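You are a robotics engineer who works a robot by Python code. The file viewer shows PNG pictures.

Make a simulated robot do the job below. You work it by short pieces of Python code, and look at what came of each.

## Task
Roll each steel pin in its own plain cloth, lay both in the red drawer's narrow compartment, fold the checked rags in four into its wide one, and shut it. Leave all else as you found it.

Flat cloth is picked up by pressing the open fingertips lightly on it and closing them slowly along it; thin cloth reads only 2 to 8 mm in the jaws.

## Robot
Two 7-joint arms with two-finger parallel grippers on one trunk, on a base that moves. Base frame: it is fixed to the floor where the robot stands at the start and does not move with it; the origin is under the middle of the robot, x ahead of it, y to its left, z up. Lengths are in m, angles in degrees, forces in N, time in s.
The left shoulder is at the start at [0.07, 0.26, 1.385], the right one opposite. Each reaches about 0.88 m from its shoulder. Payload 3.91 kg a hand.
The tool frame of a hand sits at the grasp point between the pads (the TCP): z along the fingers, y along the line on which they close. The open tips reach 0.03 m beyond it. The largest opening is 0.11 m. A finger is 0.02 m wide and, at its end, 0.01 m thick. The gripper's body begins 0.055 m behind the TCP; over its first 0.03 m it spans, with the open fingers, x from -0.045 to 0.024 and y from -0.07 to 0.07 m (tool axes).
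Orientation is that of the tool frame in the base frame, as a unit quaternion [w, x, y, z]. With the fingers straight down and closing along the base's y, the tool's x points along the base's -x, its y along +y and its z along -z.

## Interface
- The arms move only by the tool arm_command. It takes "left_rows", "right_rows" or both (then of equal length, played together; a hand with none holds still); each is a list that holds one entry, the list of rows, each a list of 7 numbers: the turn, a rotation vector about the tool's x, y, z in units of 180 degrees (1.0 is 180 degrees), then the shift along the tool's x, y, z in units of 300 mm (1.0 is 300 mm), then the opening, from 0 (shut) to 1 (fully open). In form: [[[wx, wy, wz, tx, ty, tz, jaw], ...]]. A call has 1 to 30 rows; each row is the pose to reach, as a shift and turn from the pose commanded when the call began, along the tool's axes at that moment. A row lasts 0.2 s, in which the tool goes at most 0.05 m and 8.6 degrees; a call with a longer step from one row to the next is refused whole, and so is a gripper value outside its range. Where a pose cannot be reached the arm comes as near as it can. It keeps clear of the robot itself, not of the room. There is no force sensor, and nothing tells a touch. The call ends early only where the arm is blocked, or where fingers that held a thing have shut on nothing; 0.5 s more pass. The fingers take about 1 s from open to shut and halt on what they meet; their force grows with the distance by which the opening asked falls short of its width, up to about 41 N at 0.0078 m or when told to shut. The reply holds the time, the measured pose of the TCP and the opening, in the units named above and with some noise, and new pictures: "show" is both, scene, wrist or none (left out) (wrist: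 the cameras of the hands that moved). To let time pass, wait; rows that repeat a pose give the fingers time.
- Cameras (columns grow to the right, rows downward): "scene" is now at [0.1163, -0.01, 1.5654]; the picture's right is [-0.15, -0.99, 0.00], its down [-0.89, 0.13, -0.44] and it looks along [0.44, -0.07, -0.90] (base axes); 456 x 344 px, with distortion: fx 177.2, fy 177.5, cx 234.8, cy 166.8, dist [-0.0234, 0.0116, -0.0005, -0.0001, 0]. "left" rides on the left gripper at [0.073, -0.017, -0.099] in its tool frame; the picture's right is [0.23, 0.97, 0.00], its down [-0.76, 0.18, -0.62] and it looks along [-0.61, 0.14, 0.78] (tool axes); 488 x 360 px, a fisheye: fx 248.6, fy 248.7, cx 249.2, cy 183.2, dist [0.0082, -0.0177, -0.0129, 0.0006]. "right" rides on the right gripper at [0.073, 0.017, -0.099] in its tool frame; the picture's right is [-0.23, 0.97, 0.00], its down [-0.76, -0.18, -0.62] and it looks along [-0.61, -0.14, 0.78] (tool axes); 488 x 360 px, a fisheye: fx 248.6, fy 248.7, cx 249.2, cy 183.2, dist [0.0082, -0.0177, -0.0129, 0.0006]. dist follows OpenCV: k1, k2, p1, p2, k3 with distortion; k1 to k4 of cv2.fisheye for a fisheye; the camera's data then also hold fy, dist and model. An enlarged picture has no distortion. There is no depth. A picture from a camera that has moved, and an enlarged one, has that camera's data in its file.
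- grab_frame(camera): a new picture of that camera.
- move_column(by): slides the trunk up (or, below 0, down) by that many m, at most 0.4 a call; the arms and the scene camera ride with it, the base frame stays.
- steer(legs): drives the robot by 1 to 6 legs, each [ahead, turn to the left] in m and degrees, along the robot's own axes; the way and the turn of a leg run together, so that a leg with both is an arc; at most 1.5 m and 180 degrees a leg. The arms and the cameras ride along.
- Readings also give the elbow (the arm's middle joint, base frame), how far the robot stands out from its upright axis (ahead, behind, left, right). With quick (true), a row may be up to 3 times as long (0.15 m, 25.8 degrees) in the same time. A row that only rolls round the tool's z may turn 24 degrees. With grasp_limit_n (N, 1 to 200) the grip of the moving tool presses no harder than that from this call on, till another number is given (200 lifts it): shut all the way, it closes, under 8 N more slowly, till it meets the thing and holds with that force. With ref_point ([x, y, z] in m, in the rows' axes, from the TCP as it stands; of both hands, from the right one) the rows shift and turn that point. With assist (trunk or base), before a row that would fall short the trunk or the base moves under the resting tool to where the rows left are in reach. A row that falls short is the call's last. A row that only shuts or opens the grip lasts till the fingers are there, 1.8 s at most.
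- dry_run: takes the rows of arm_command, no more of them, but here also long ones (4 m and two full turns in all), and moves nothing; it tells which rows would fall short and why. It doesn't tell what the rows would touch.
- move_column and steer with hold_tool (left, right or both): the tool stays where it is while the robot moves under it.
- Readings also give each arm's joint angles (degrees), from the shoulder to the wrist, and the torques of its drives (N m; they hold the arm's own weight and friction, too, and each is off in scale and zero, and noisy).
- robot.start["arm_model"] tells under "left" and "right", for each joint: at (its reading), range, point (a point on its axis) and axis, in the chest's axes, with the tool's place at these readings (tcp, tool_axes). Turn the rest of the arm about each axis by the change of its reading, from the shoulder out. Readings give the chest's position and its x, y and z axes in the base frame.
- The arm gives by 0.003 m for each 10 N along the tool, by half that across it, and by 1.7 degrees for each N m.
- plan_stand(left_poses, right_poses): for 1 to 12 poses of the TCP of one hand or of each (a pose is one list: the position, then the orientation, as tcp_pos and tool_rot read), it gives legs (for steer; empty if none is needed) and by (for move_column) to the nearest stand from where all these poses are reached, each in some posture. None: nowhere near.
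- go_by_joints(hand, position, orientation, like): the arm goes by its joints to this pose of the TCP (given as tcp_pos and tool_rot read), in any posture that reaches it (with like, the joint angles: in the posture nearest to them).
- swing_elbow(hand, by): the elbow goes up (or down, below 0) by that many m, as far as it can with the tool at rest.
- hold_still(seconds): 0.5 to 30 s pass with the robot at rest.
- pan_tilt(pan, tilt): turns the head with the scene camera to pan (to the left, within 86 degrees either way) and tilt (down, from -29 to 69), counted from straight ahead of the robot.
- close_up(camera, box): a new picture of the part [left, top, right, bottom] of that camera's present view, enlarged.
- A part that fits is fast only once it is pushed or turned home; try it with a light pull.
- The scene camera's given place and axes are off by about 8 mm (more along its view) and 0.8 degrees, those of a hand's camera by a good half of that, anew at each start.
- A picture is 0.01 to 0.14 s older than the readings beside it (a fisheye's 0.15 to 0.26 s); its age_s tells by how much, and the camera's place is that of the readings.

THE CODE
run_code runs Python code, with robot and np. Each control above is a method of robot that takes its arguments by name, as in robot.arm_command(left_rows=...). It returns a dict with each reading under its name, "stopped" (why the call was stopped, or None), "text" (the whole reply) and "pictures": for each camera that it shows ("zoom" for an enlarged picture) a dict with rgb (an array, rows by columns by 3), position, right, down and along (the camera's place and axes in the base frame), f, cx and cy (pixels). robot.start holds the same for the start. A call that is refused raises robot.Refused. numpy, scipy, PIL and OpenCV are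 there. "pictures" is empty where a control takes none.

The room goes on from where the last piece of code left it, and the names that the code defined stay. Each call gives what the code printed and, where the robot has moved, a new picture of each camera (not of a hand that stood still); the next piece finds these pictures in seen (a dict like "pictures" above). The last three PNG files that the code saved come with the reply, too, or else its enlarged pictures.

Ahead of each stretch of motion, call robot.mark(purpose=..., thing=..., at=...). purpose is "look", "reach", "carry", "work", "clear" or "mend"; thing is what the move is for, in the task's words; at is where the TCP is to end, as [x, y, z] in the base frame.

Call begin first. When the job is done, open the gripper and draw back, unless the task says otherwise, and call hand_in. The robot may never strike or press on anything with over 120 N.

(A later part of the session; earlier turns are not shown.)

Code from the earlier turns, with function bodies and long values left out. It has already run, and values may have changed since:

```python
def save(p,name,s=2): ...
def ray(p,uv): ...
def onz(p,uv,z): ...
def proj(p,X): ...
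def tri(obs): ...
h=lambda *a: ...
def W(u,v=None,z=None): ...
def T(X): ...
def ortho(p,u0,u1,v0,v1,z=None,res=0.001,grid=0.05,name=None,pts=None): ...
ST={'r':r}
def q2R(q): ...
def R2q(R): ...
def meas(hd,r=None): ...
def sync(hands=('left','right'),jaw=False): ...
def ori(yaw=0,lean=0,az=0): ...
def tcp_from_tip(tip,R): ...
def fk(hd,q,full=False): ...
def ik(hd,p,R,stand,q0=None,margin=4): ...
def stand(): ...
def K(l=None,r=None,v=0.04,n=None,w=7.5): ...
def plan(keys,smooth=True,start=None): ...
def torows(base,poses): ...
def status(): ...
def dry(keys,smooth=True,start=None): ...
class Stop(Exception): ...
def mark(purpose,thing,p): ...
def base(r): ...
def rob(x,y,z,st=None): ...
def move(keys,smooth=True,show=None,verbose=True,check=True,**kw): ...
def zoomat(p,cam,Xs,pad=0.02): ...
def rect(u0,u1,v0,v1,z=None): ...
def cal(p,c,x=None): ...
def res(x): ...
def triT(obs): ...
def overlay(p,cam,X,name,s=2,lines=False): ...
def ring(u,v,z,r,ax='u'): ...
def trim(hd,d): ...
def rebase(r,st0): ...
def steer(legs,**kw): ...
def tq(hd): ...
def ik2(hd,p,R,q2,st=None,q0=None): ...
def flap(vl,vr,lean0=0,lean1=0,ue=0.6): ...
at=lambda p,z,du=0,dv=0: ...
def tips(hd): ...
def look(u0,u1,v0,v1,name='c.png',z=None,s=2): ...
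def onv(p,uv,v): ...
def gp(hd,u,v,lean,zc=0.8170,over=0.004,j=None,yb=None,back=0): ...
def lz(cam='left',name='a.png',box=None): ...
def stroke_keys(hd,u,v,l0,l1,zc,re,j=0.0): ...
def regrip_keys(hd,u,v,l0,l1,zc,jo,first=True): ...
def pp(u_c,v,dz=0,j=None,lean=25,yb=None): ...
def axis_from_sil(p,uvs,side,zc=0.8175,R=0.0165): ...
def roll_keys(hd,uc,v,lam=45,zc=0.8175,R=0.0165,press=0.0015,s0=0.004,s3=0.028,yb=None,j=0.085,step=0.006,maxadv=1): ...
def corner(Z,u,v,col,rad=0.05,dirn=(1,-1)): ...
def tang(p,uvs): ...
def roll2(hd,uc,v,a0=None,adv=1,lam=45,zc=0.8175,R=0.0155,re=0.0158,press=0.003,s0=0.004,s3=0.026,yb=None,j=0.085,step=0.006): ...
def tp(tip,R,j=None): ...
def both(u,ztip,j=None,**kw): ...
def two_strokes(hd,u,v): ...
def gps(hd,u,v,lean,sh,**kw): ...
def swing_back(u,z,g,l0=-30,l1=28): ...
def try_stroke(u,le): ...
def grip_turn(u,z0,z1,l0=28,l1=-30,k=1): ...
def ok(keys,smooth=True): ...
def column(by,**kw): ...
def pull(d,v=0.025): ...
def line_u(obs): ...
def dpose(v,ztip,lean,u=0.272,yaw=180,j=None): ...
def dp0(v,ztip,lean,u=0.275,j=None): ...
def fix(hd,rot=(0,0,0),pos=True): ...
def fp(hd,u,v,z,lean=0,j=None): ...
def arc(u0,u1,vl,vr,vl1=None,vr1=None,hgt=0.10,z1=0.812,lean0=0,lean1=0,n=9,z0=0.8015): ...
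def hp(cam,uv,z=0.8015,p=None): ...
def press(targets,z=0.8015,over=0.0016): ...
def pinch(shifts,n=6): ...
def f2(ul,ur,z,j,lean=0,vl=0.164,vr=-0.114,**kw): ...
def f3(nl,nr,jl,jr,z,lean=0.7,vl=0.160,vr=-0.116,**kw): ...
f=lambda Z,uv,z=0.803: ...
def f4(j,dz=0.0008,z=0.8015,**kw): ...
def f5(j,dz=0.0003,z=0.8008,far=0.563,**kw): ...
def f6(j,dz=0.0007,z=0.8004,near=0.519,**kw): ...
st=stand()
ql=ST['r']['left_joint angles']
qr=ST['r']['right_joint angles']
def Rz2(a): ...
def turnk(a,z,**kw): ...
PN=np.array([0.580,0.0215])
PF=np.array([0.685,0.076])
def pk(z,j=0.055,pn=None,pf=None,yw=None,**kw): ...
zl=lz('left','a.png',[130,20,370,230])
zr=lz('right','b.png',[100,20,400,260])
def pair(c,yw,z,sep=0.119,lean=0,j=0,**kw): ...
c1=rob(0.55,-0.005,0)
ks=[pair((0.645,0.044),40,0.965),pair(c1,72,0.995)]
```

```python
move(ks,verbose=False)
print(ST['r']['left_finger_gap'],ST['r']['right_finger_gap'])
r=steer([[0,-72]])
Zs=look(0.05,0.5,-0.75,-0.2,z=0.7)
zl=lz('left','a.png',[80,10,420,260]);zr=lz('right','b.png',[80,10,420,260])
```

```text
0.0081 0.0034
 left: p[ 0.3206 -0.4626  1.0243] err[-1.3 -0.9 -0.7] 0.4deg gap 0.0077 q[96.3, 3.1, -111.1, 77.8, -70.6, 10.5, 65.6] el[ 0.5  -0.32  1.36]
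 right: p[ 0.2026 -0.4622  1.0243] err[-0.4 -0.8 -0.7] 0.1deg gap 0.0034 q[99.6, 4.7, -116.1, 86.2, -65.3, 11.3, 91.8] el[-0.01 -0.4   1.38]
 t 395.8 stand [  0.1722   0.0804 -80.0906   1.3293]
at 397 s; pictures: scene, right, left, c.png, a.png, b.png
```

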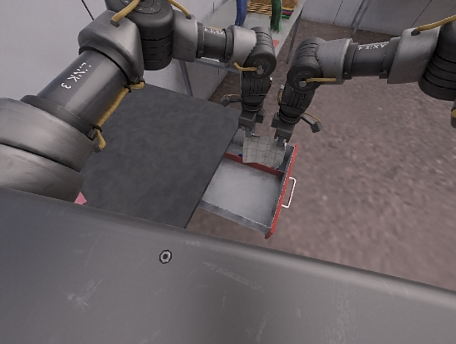

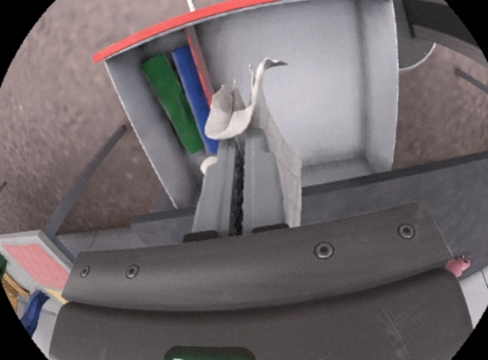

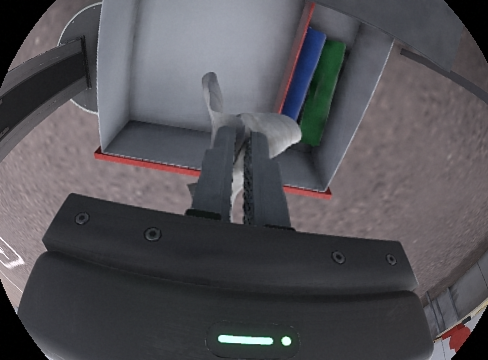

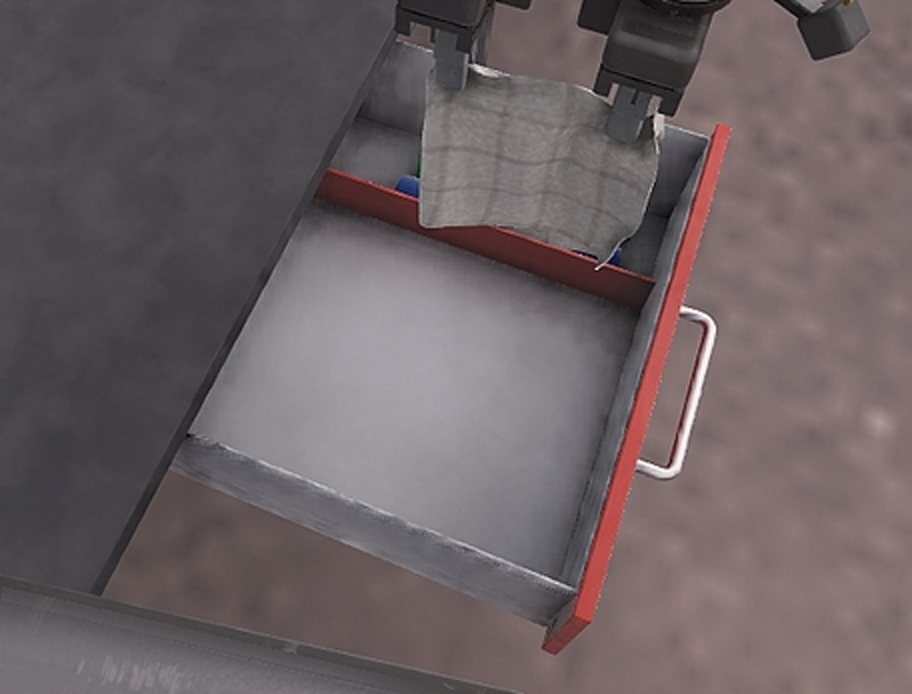

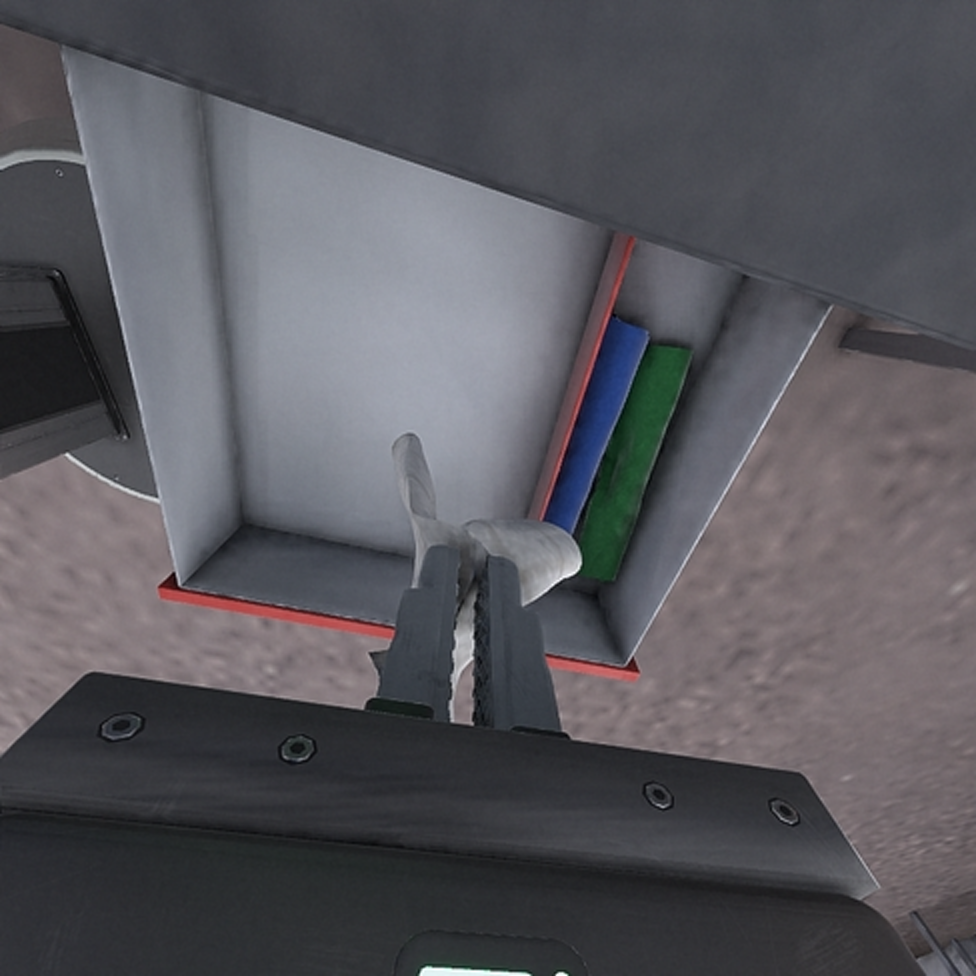

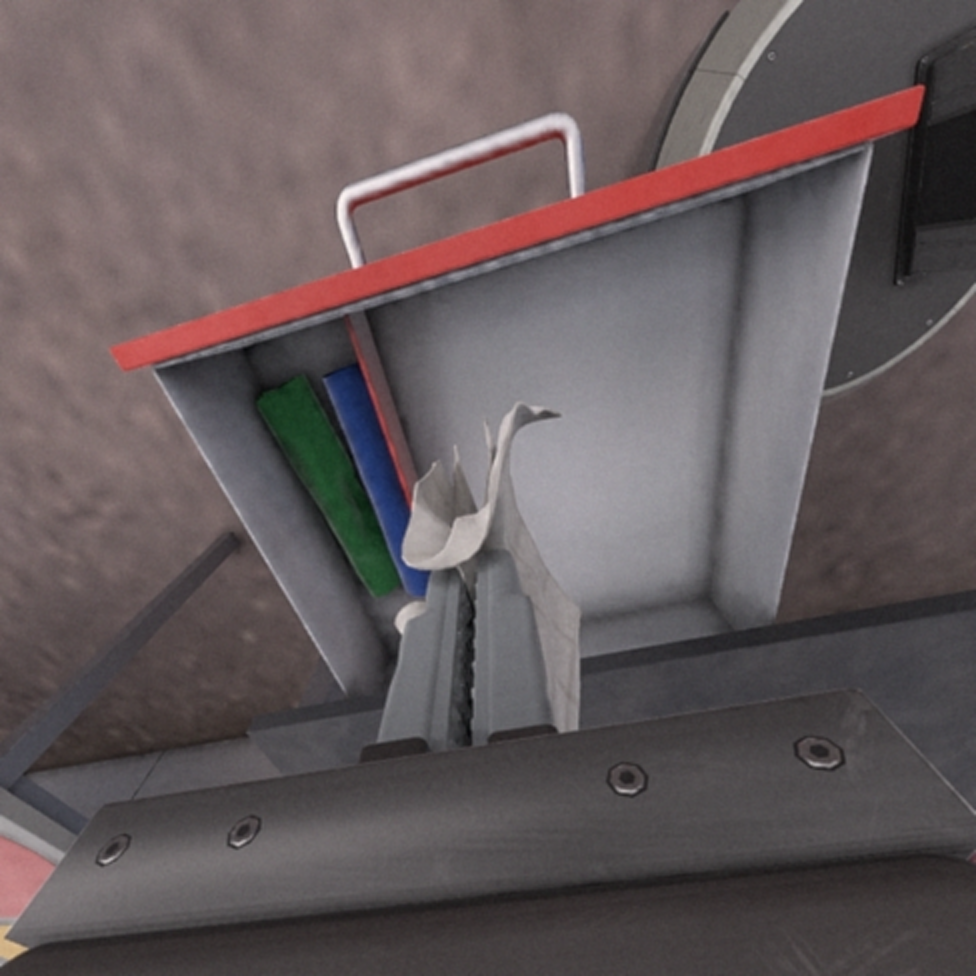

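```python
g=lambda Z,uv,z:T(onz(Z,h(*uv),z)).round(3)[0]
print('divider top',g(Zs,(330,170),0.686),g(Zs,(654,283),0.686),'foot',g(Zs,(315,197),0.624),g(Zs,(642,312),0.624))
print('near wall top',g(Zs,(190,433),0.757),g(Zs,(575,591),0.757))
print('front top',g(Zs,(717,126),0.77),g(Zs,(576,616),0.77),g(Zs,(592,620),0.77))
print('bench edge',g(Zs,(392,32),0.8005),g(Zs,(95,590),0.8005))
print('L: edge',g(zl,(63,46),0.8005),g(zl,(830,305),0.8005),'div',g(zl,(631,238),0.686),g(zl,(540,520),0.686))
print('R: front',g(zr,(121,371),0.77),g(zr,(918,125),0.77),'div',g(zr,(347,318),0.686))
print('front corner tri',triT([(Zs,h(576,616)),(zr,h(918,125))]) if 1 else '')
```

```text
divider top [ 0.459 -0.553  0.686] [ 0.122 -0.549  0.686] foot [ 0.479 -0.554  0.624] [ 0.119 -0.55   0.624]
near wall top [ 0.44  -0.233  0.757] [ 0.122 -0.23   0.757]
front top [ 0.116 -0.683  0.77 ] [ 0.118 -0.211  0.77 ] [ 0.107 -0.212  0.77 ]
bench edge [ 0.432 -0.651  0.8  ] [ 0.436 -0.096  0.8  ]
L: edge [ 0.434 -0.252  0.8  ] [ 0.43  -0.648  0.8  ] div [ 0.445 -0.55   0.686] [ 0.227 -0.549  0.686]
R: front [ 0.115 -0.69   0.77 ] [ 0.119 -0.21   0.77 ] div [ 0.123 -0.552  0.686]
front corner tri (array([ 0.1186, -0.2104,  0.7706]), [0.0006, 0.0006])
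at 397 s; pictures: none, as the robot has not moved
```

```python
UC=0.268
def dk(v,z,lean=0,j=0,**kw): return pair((UC,v),0,z,lean=lean,j=j,**kw)
ks=[dk(-0.505,0.88,4),dk(-0.52,0.795,8,v=0.03),dk(-0.495,0.762,8,n=2),dk(-0.455,0.738,8,n=2),dk(-0.415,0.712,8,n=2)]
dry(ks+[dk(-0.345,0.665,8)])
move(ks)
Zs=look(0.1,0.45,-0.6,-0.22,z=0.66)
zl=lz('left','a.png',[80,10,420,260]);zr=lz('right','b.png',[80,10,420,260])
```

```text
Traceback (most recent call last):
  File "code124", line 4, in <module>
    ks=[dk(-0.505,0.88,4),dk(-0.52,0.795,8,v=0.03),dk(-0.495,0.762,8,n=2),dk(-0.455,0.738,8,n=2),dk(-0.415,0.712,8,n=2)]
                          ~~^^^^^^^^^^^^^^^^^^^^^^
TypeError: dk() got multiple values for argument 'v'
at 397 s; pictures: none, as the robot has not moved
```

```python
def dk(y,z,lean=0,j=0,**kw): return pair((UC,y),0,z,lean=lean,j=j,**kw)
ks=[dk(-0.505,0.88,4),dk(-0.52,0.795,8,v=0.03),dk(-0.495,0.762,8,n=2),dk(-0.455,0.738,8,n=2),dk(-0.415,0.712,8,n=2)]
dry(ks+[dk(-0.345,0.665,8)])
move(ks)
Zs=look(0.1,0.45,-0.6,-0.22,z=0.66)
zl=lz('left','a.png',[80,10,420,260]);zr=lz('right','b.png',[80,10,420,260])
```

```text
dry 16 : every row is in reach
 left: p[ 0.3237 -0.412   0.7415] err[-3.8 -1.2 -0.2] 0.2deg gap 0.0065 q[65.4, 0.7, -122.4, 61.6, -45.7, -14.1, 54.9] el[ 0.48 -0.28  1.16]
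 right: p[ 0.2081 -0.4109  0.7414] err[-0.4 -0.1 -0.3] 0.5deg gap 0.0034 q[65.5, -2.9, -124.5, 62.9, -48.7, -15.8, 79.7] el[ 0.03 -0.36  1.16]
 t 399.7 stand [  0.1716   0.0805 -80.0939   1.3293]
at 400 s; pictures: scene, right, left, c.png, a.png, b.png
```

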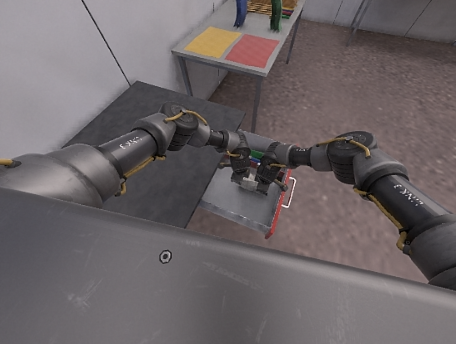

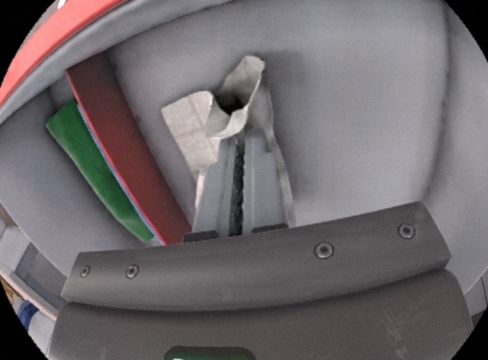

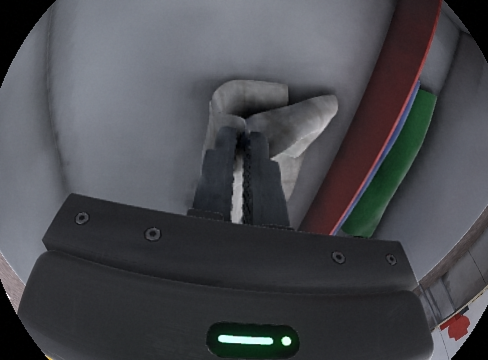

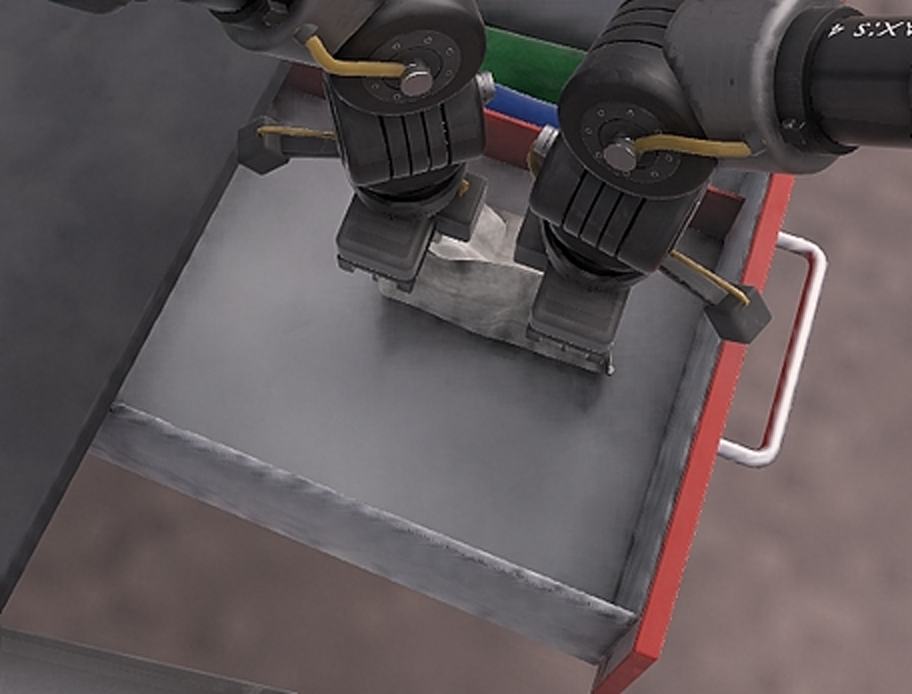

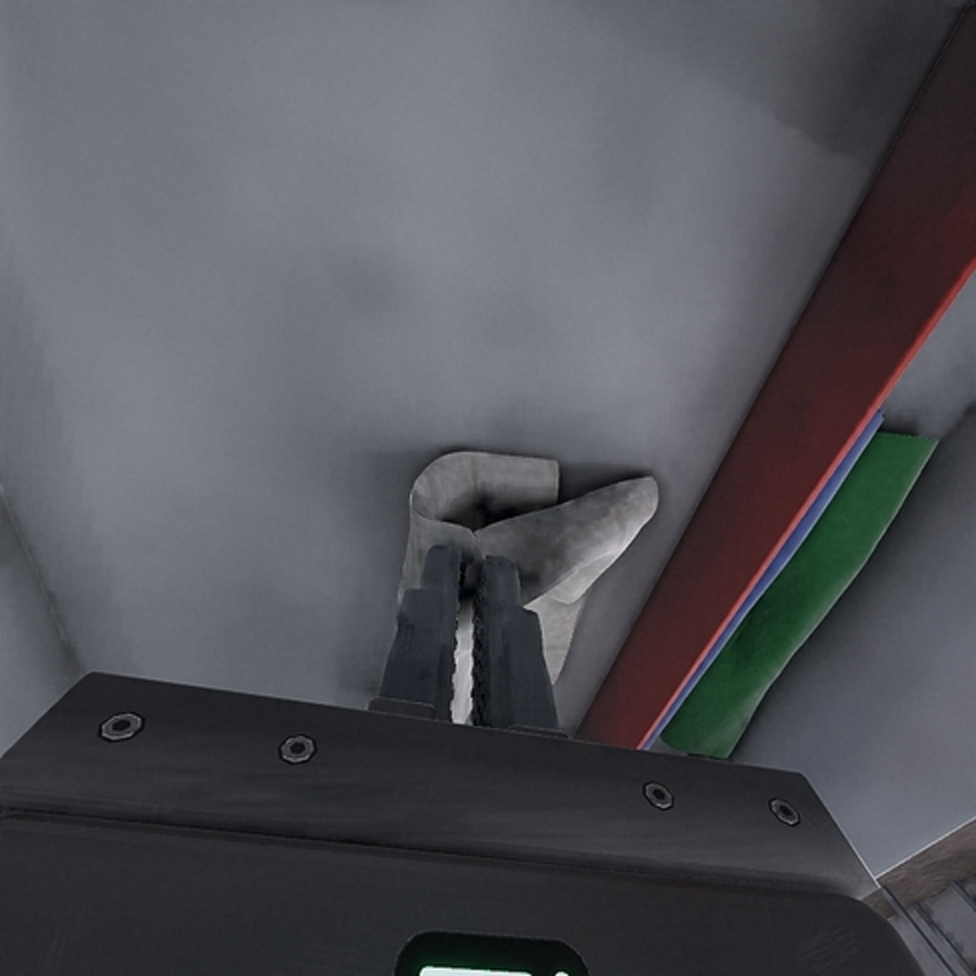

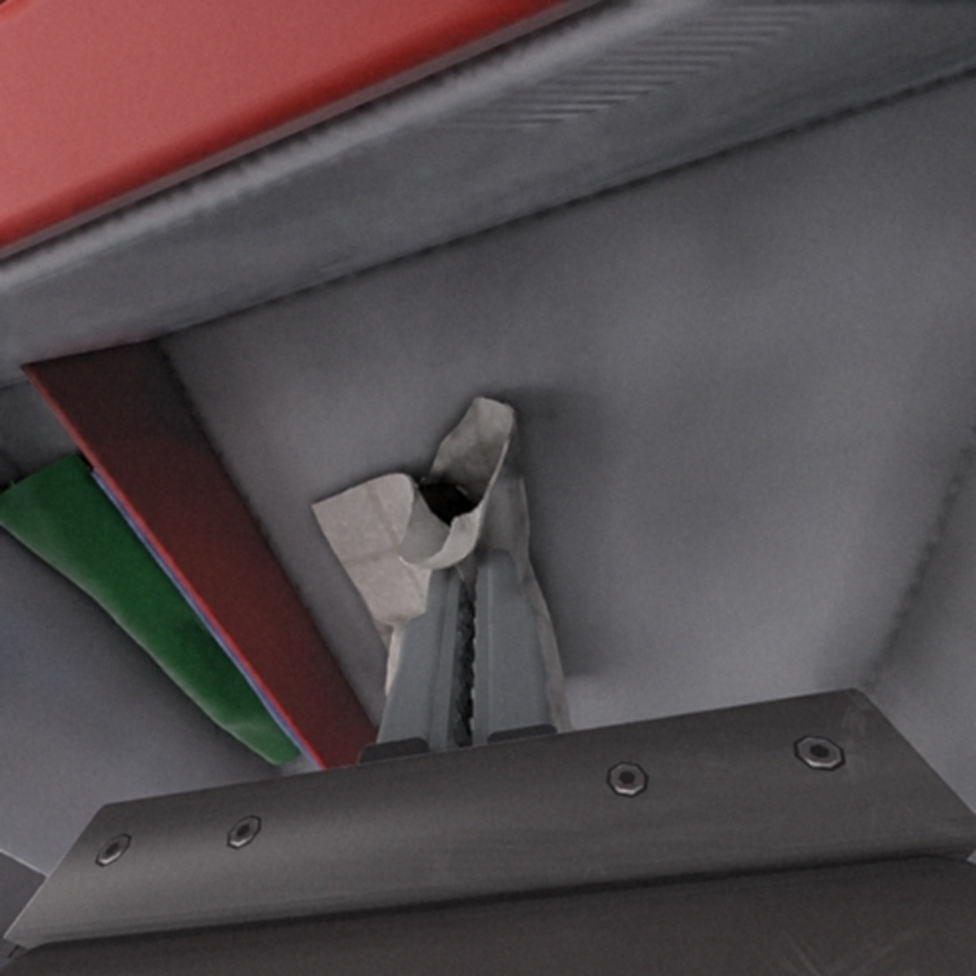

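```python
for z in (0.83,0.84,0.85,0.86):
    print(z,'L',g(Zs,(237,160),z),g(Zs,(245,121),z),g(Zs,(260,175),z),'R',g(Zs,(771,315),z),g(Zs,(750,343),z),g(Zs,(707,310),z))
print(T(zl['position']),T(zr['position']))
r=robot.grab_frame(camera='scene');print(T(r['left_tcp_pos']) if 'left_tcp_pos' in r else r.keys())
tq('left')
```

```text
0.83 L [ 0.421 -0.375  0.83 ] [ 0.428 -0.401  0.83 ] [ 0.404 -0.37   0.83 ] R [ 0.105 -0.395  0.83 ] [ 0.112 -0.374  0.83 ] [ 0.139 -0.385  0.83 ]
0.84 L [ 0.418 -0.37   0.84 ] [ 0.424 -0.396  0.84 ] [ 0.401 -0.365  0.84 ] R [ 0.107 -0.39   0.84 ] [ 0.113 -0.369  0.84 ] [ 0.14 -0.38  0.84]
0.85 L [ 0.414 -0.365  0.85 ] [ 0.421 -0.39   0.85 ] [ 0.398 -0.361  0.85 ] R [ 0.108 -0.385  0.85 ] [ 0.115 -0.365  0.85 ] [ 0.141 -0.375  0.85 ]
0.86 L [ 0.411 -0.36   0.86 ] [ 0.418 -0.385  0.86 ] [ 0.395 -0.356  0.86 ] R [ 0.11  -0.379  0.86 ] [ 0.116 -0.36   0.86 ] [ 0.142 -0.369  0.86 ]
[ 0.3966 -0.3832  0.8396] [ 0.1357 -0.3822  0.8353]
dict_keys(['stopped', 'text', 'taken', 'pictures'])
at 400 s; pictures: none, as the robot has not moved
```

```python
move([dk(-0.378,0.688,8,n=2),dk(-0.34,0.668,8,n=3)])
Zs=look(0.1,0.45,-0.6,-0.22,z=0.66)
zl=lz('left','a.png',[110,10,450,260]);zr=lz('right','b.png',[50,10,390,260])
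```

```text
left: p[ 0.3226 -0.3375  0.6967] err[-4.9 -1.7 -1. ] 0.3deg gap 0.0065 q[59.2, 4.0, -123.9, 69.8, -42.0, -24.3, 57.1] el[ 0.49 -0.26  1.12]
 right: p[ 0.2078 -0.3361  0.697 ] err[-0.7 -0.2 -0.7] 0.6deg gap 0.0034 q[57.3, -2.9, -123.0, 66.4, -48.1, -26.3, 81.2] el[ 0.02 -0.33  1.11]
 t 401.5 stand [  0.1712   0.08   -80.0939   1.329 ]
at 402 s; pictures: scene, right, left, c.png, a.png, b.png
```

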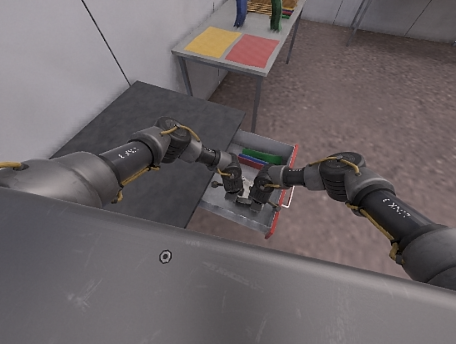

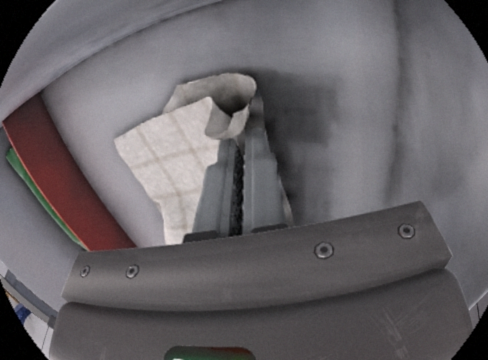

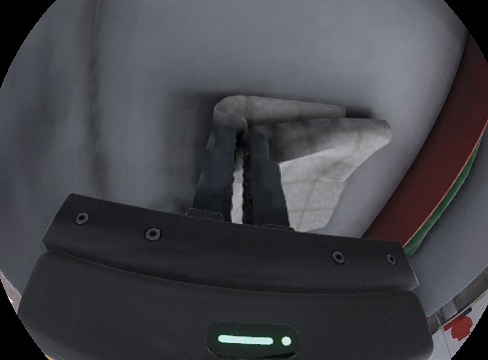

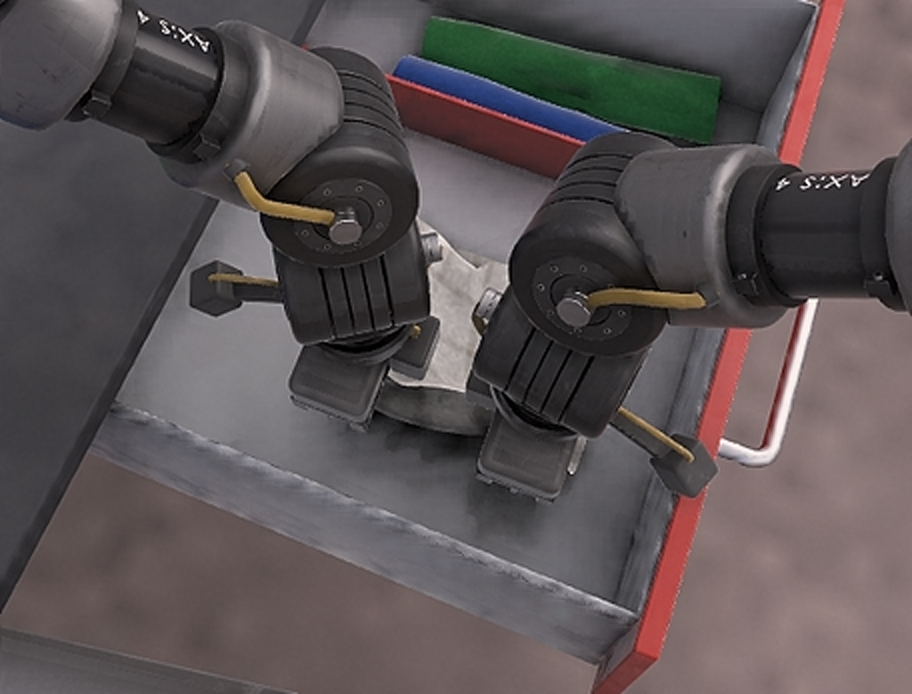

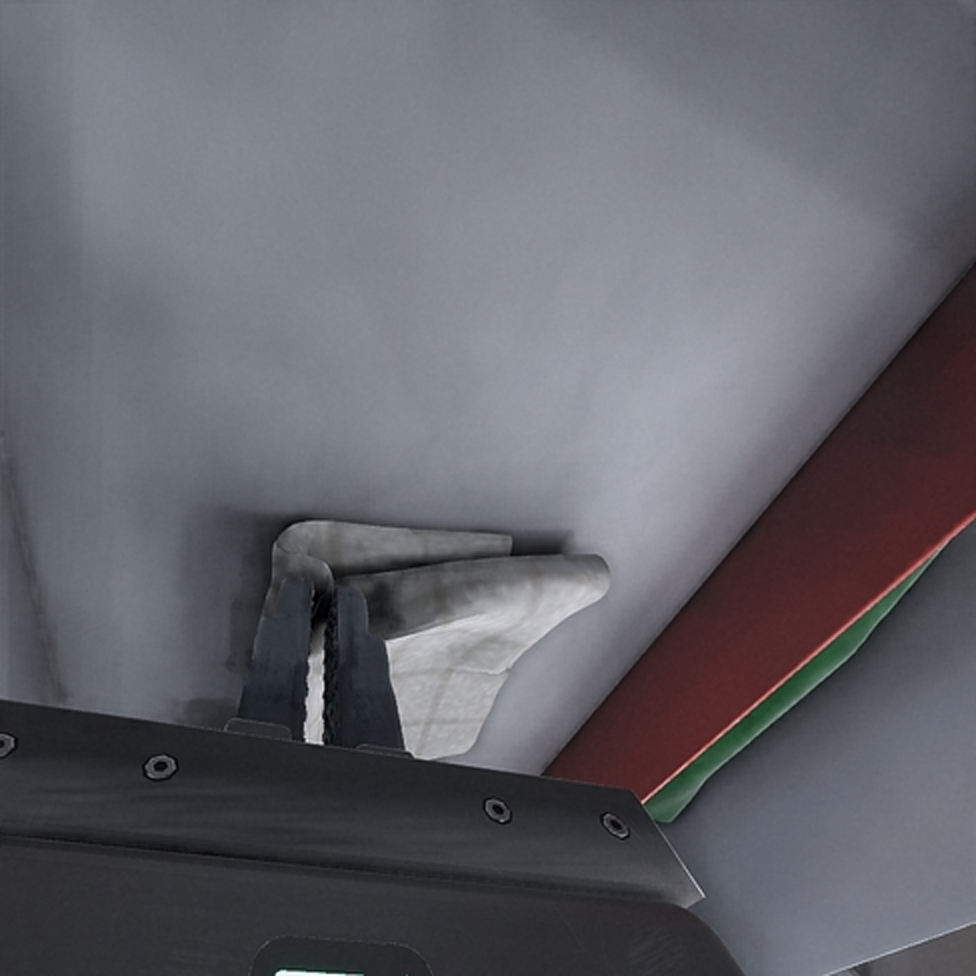

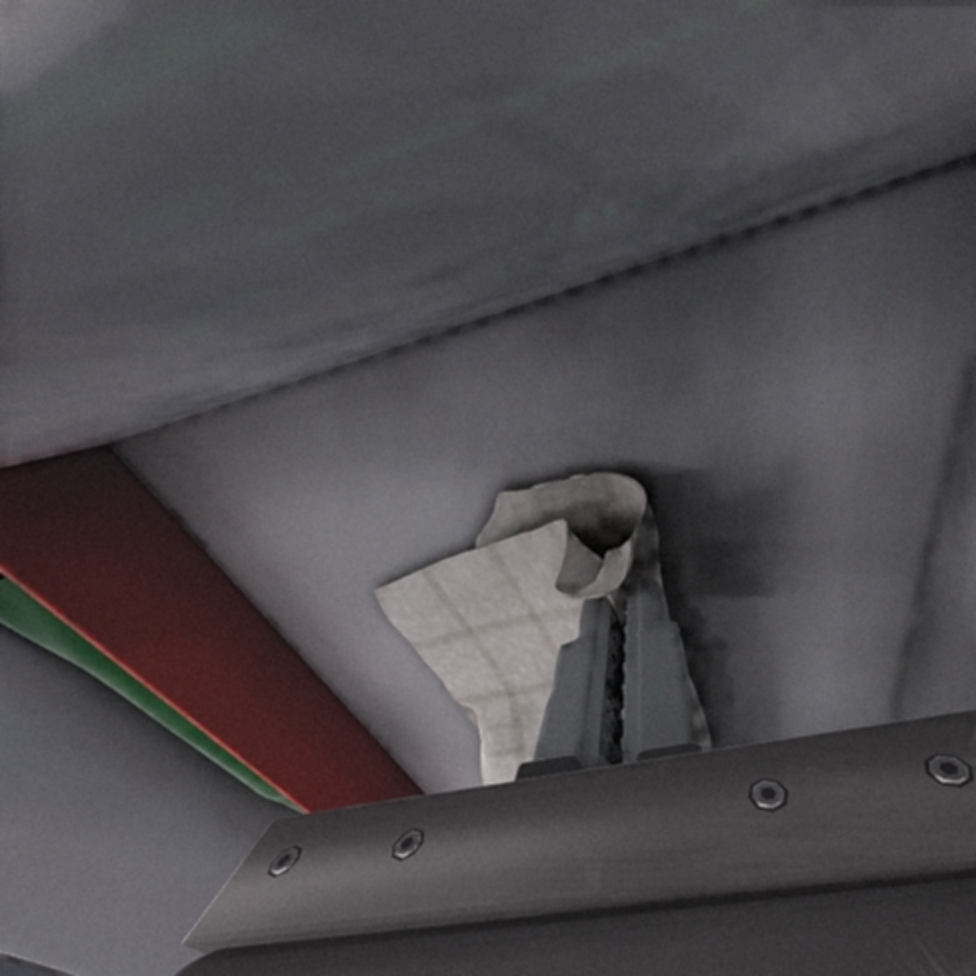

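```python
move([dk(-0.332,0.664,6,n=1),dk(-0.322,0.664,3,j=0.024,n=4),dk(-0.316,0.668,0,j=0.03,n=2)],smooth=False,verbose=False)
mark('clear','white checked rag',(0.21,-0.33,0.90))
move([dk(-0.314,0.70,0,j=0.035,n=2),dk(-0.325,0.78,0,j=0.04),pair((0.268,-0.34),0,0.87,sep=0.17,j=0.045)])
Zs=look(0.1,0.45,-0.6,-0.22,z=0.66)
zl=lz('left','a.png',[110,10,450,260]);zr=lz('right','b.png',[50,10,390,260])
```

```text
left: p[ 0.3496 -0.3406  0.8988] err[-3.4 -0.6 -1.2] 0.4deg gap 0.0434 q[81.4, 13.1, -113.0, 100.4, -66.6, -12.7, 76.8] el[ 0.56 -0.3   1.26]
 right: p[ 0.1821 -0.3403  0.8993] err[-0.9 -0.3 -0.7] 0.3deg gap 0.0446 q[80.5, 7.0, -112.5, 102.0, -68.3, -14.0, 104.0] el[-0.03 -0.4   1.25]
 t 406.0 stand [  0.1712   0.0804 -80.0939   1.3286]
at 406 s; pictures: scene, right, left, c.png, a.png, b.png
```

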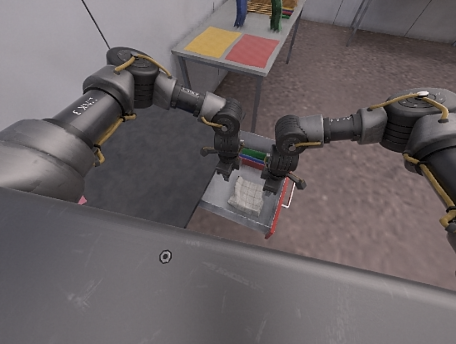

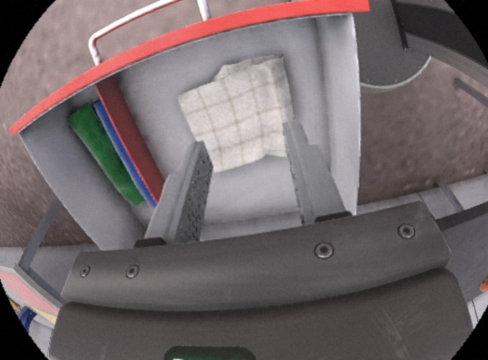

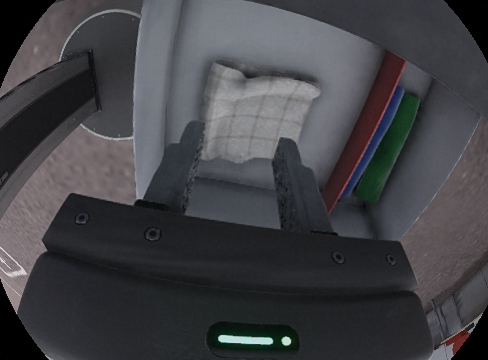

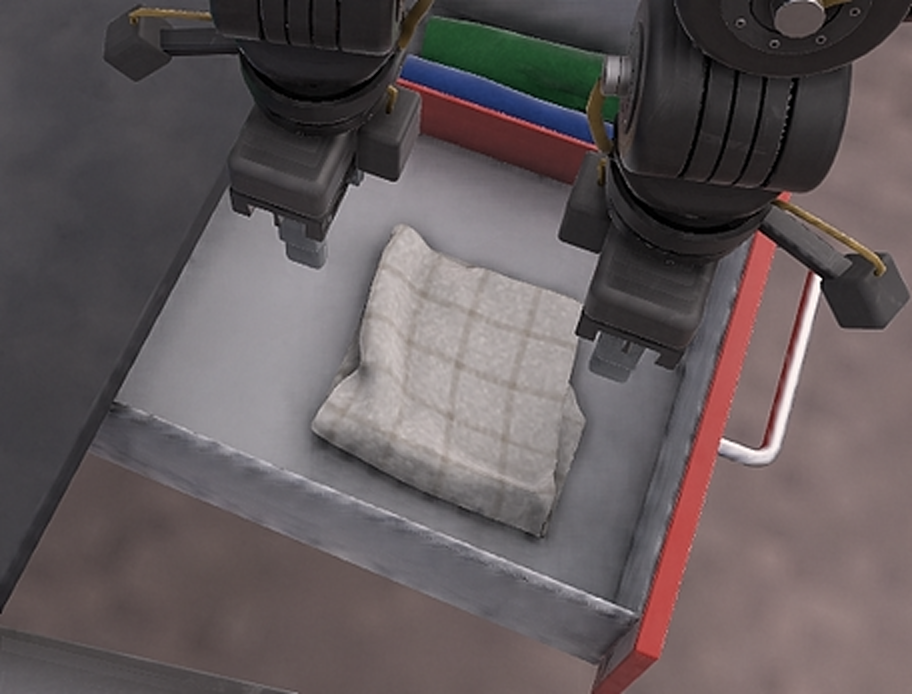

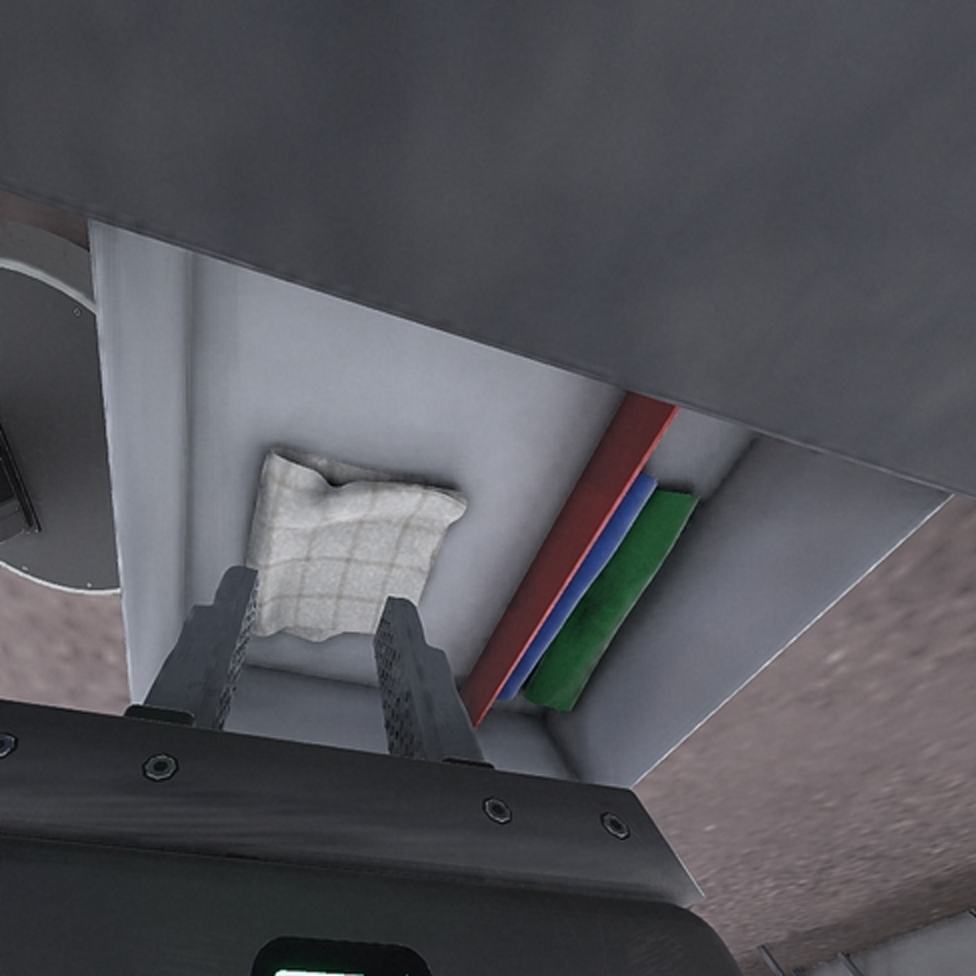

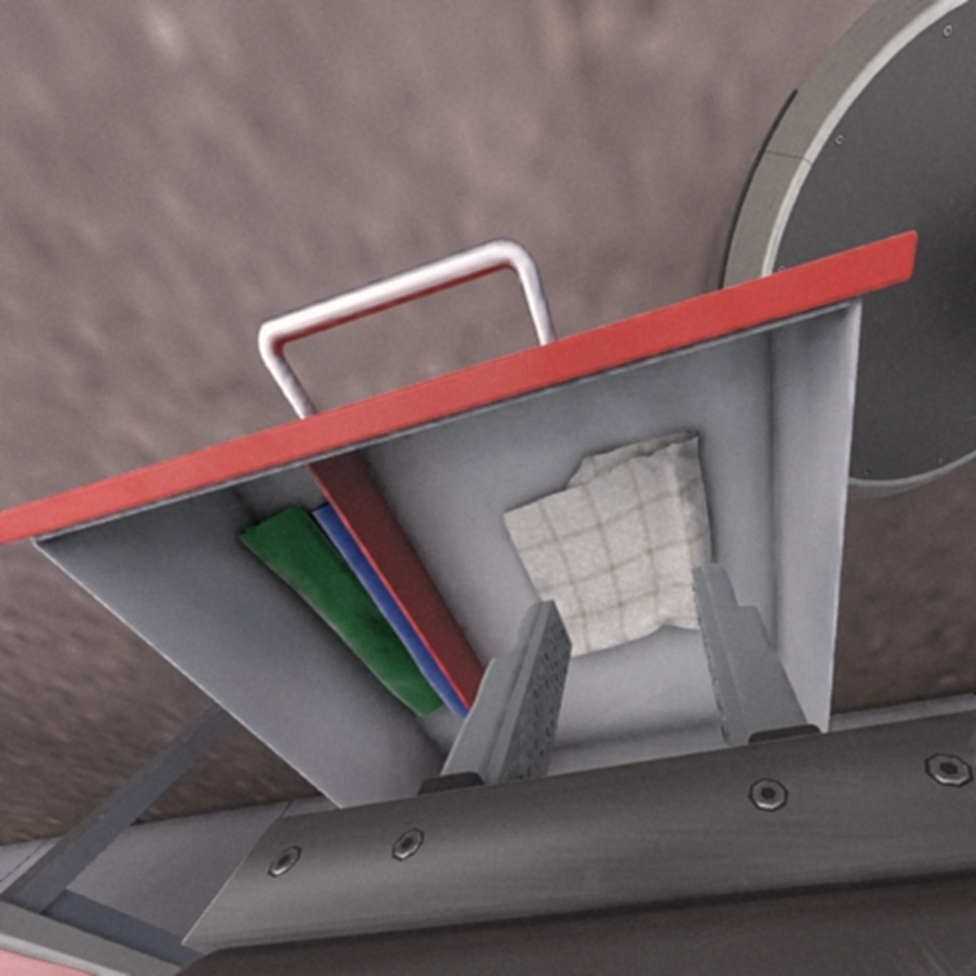

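```python
Z1=look(0.15,0.38,-0.48,-0.27,z=0.64,name='c.png')
a=lz('left','a.png',[185,110,285,200]);b=lz('right','b.png',[210,95,310,185])
o=[ortho(p,0.14,0.40,-0.50,-0.24,z=0.635,res=0.0005) for p in (Z1,a,b)]
ortho(Z1,0.14,0.40,-0.50,-0.24,z=0.635,res=0.0004,name='c.png');
```

```text
at 406 s; pictures: a.png, b.png, c.png
```

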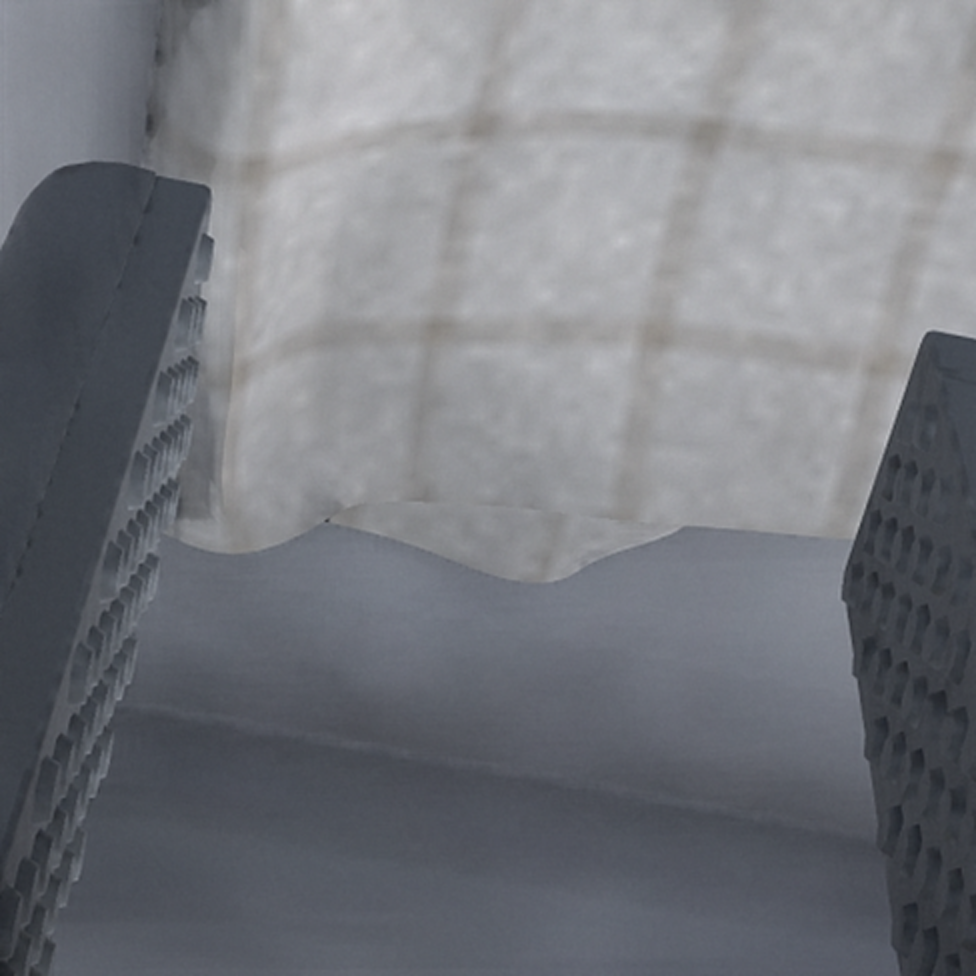

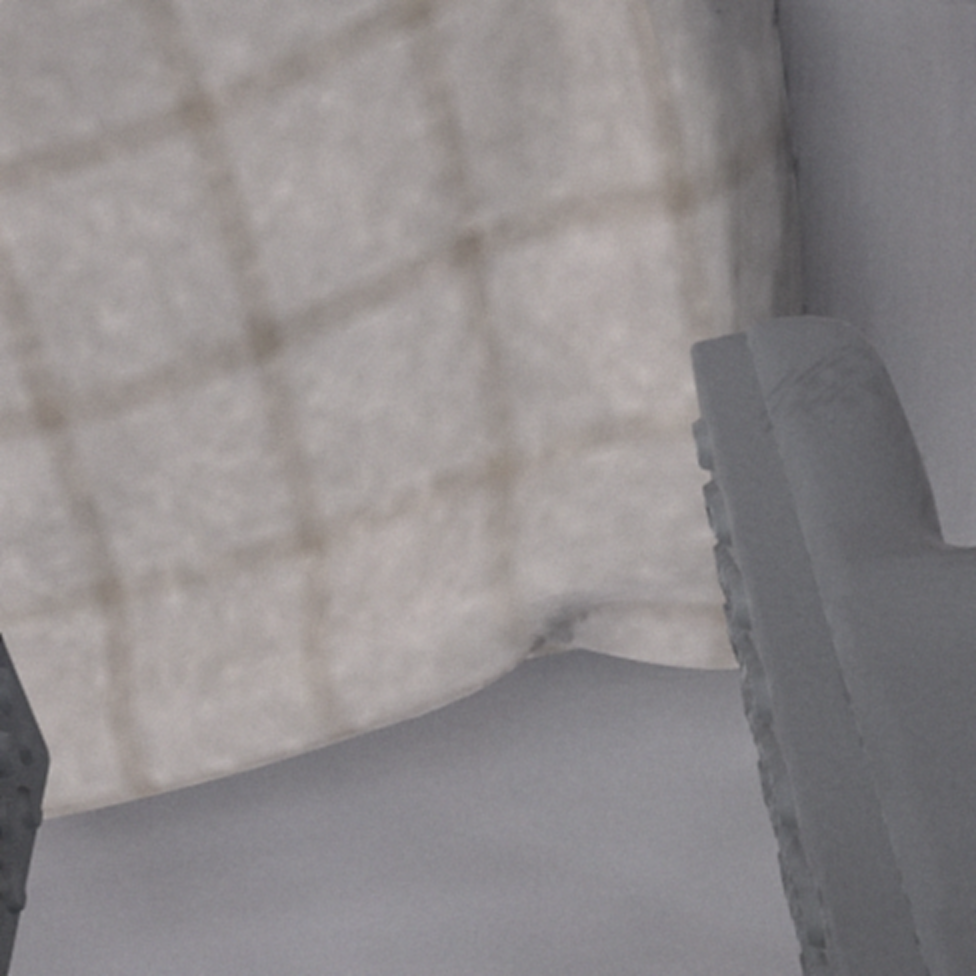

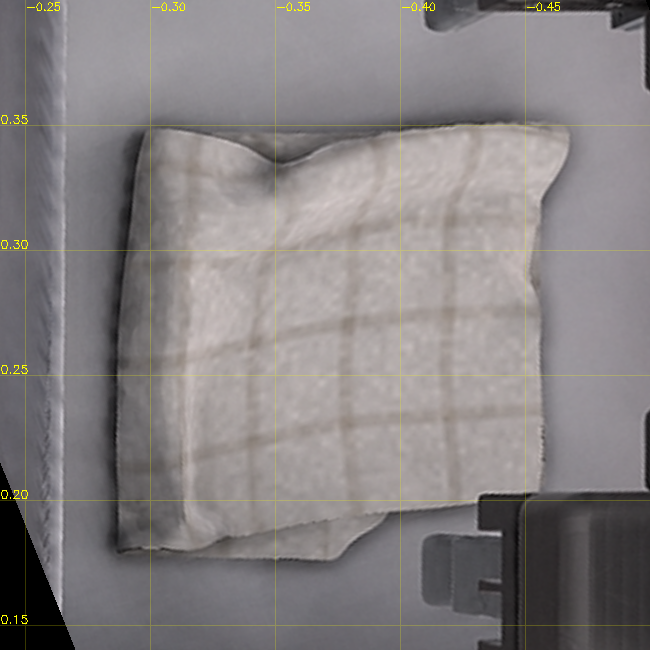

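```python
a=lz('left','a.png',[195,50,335,130]);b=lz('right','b.png',[165,40,305,130])
print(a['rgb'].shape,b['rgb'].shape)
```

```text
(488, 488, 3) (488, 488, 3)
at 406 s; pictures: a.png, b.png
```

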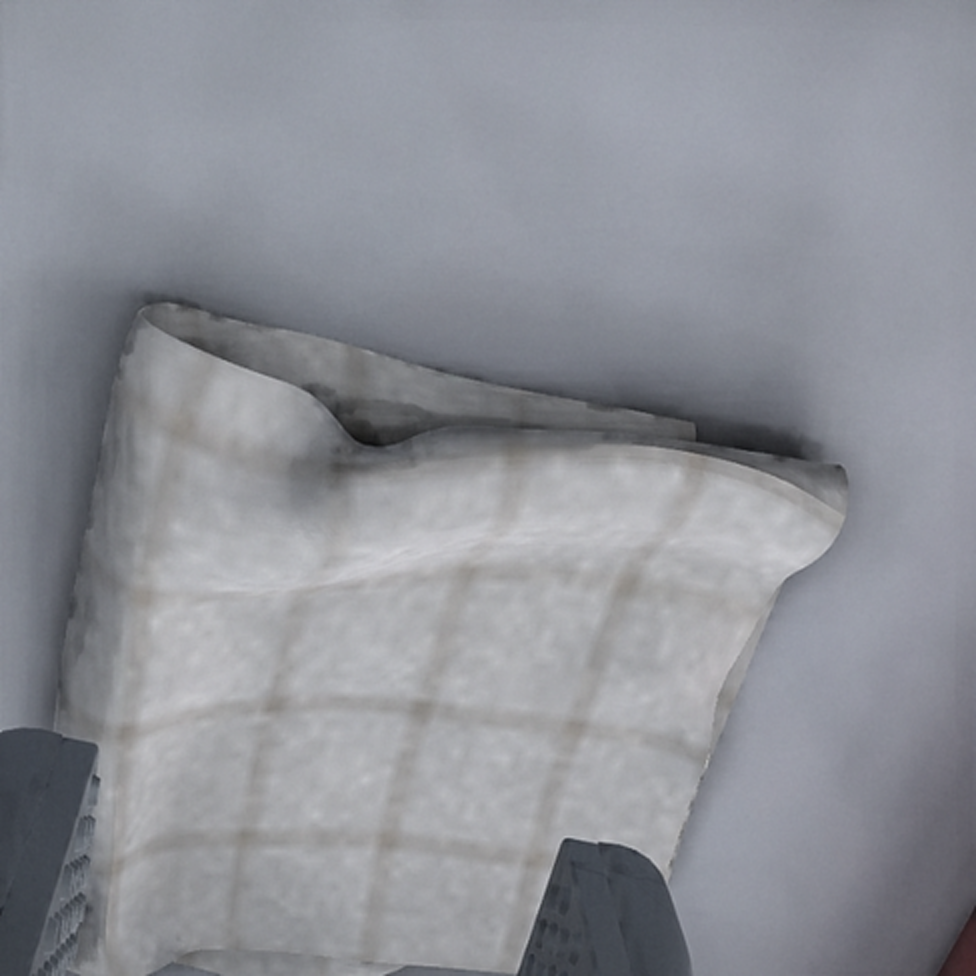

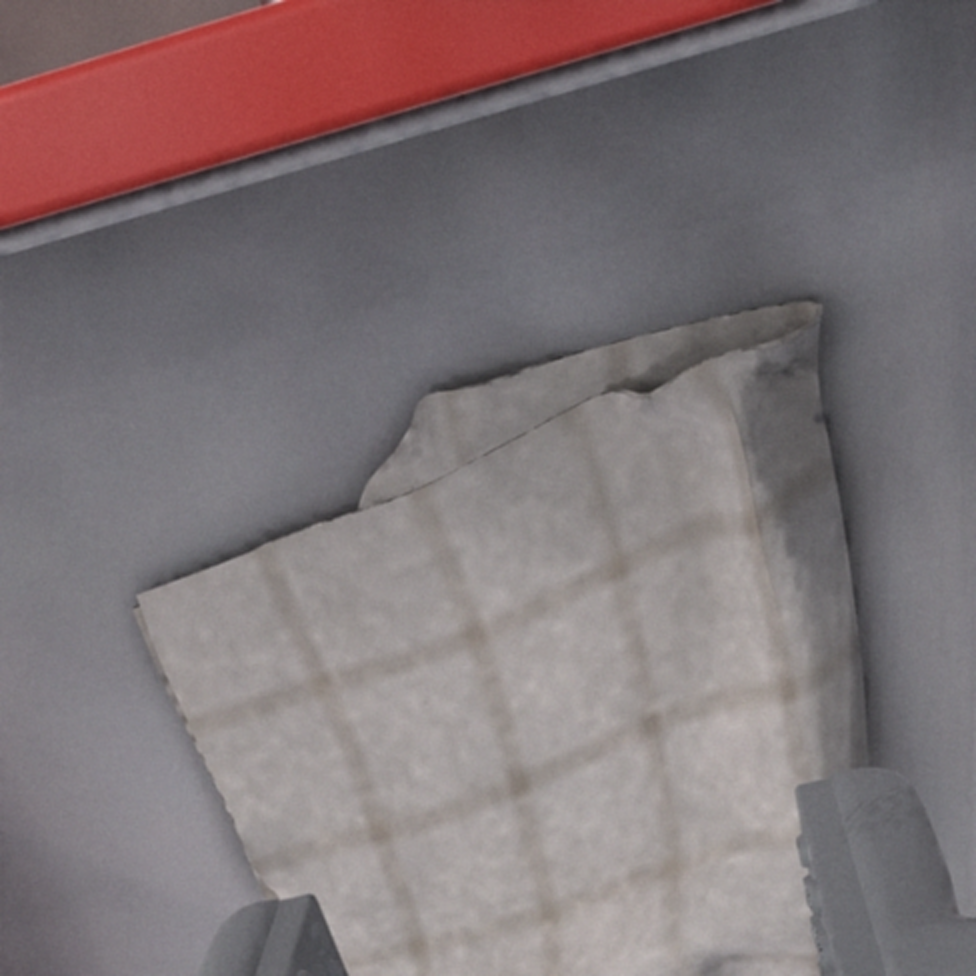

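```python
def sk(y,z,lean=15,j=0.09,u=0.265,**kw): return tp((u,y,z),ori(90,lean,90),j)
Lpark=tp((0.47,-0.33,0.93),ori(-170),0.05)
ks=[K(l=Lpark,r=tp((0.21,-0.345,0.84),ori(45,7,90),0.07)),K(r=sk(-0.345,0.74)),K(r=sk(-0.338,0.655),v=0.035),K(r=sk(-0.33,0.635),n=2),K(r=sk(-0.265,0.635),v=0.012),K(r=sk(-0.275,0.68))]
dry(ks)
for y,z in ((-0.345,0.74),(-0.33,0.635),(-0.265,0.635)):
    k=sk(y,z);print(ik('right',k[0],k[1],stand(),ST['r']['right_joint angles']))
```

```text
dry 27 : right hand would fall short: row 16, 17, 18, 19, 20, 21, 22, 23, 24, 25 (row 16: the arm would meet the robot's body; short by 0.01 m and 0.0 degrees; the last pose is in reach with the trunk moved by -0.05 m; with assist the robot looks for a place from which the rows are in reach)
(array([  72.,  -16., -143.,   55.,  -39.,   25.,    5.]), 0.0, 0.0, array([ 0.107, -0.34 ,  1.197]))
(array([  53.,  -19., -143.,   29.,  -40.,   24.,  -10.]), 0.0112, 3.6, array([ 0.112, -0.272,  1.099]))
(array([  48.,  -19., -125.,   29.,  -53.,    9.,  -22.]), 0.0003, 0.1, array([ 0.115, -0.253,  1.083]))
at 406 s; pictures: scene
```

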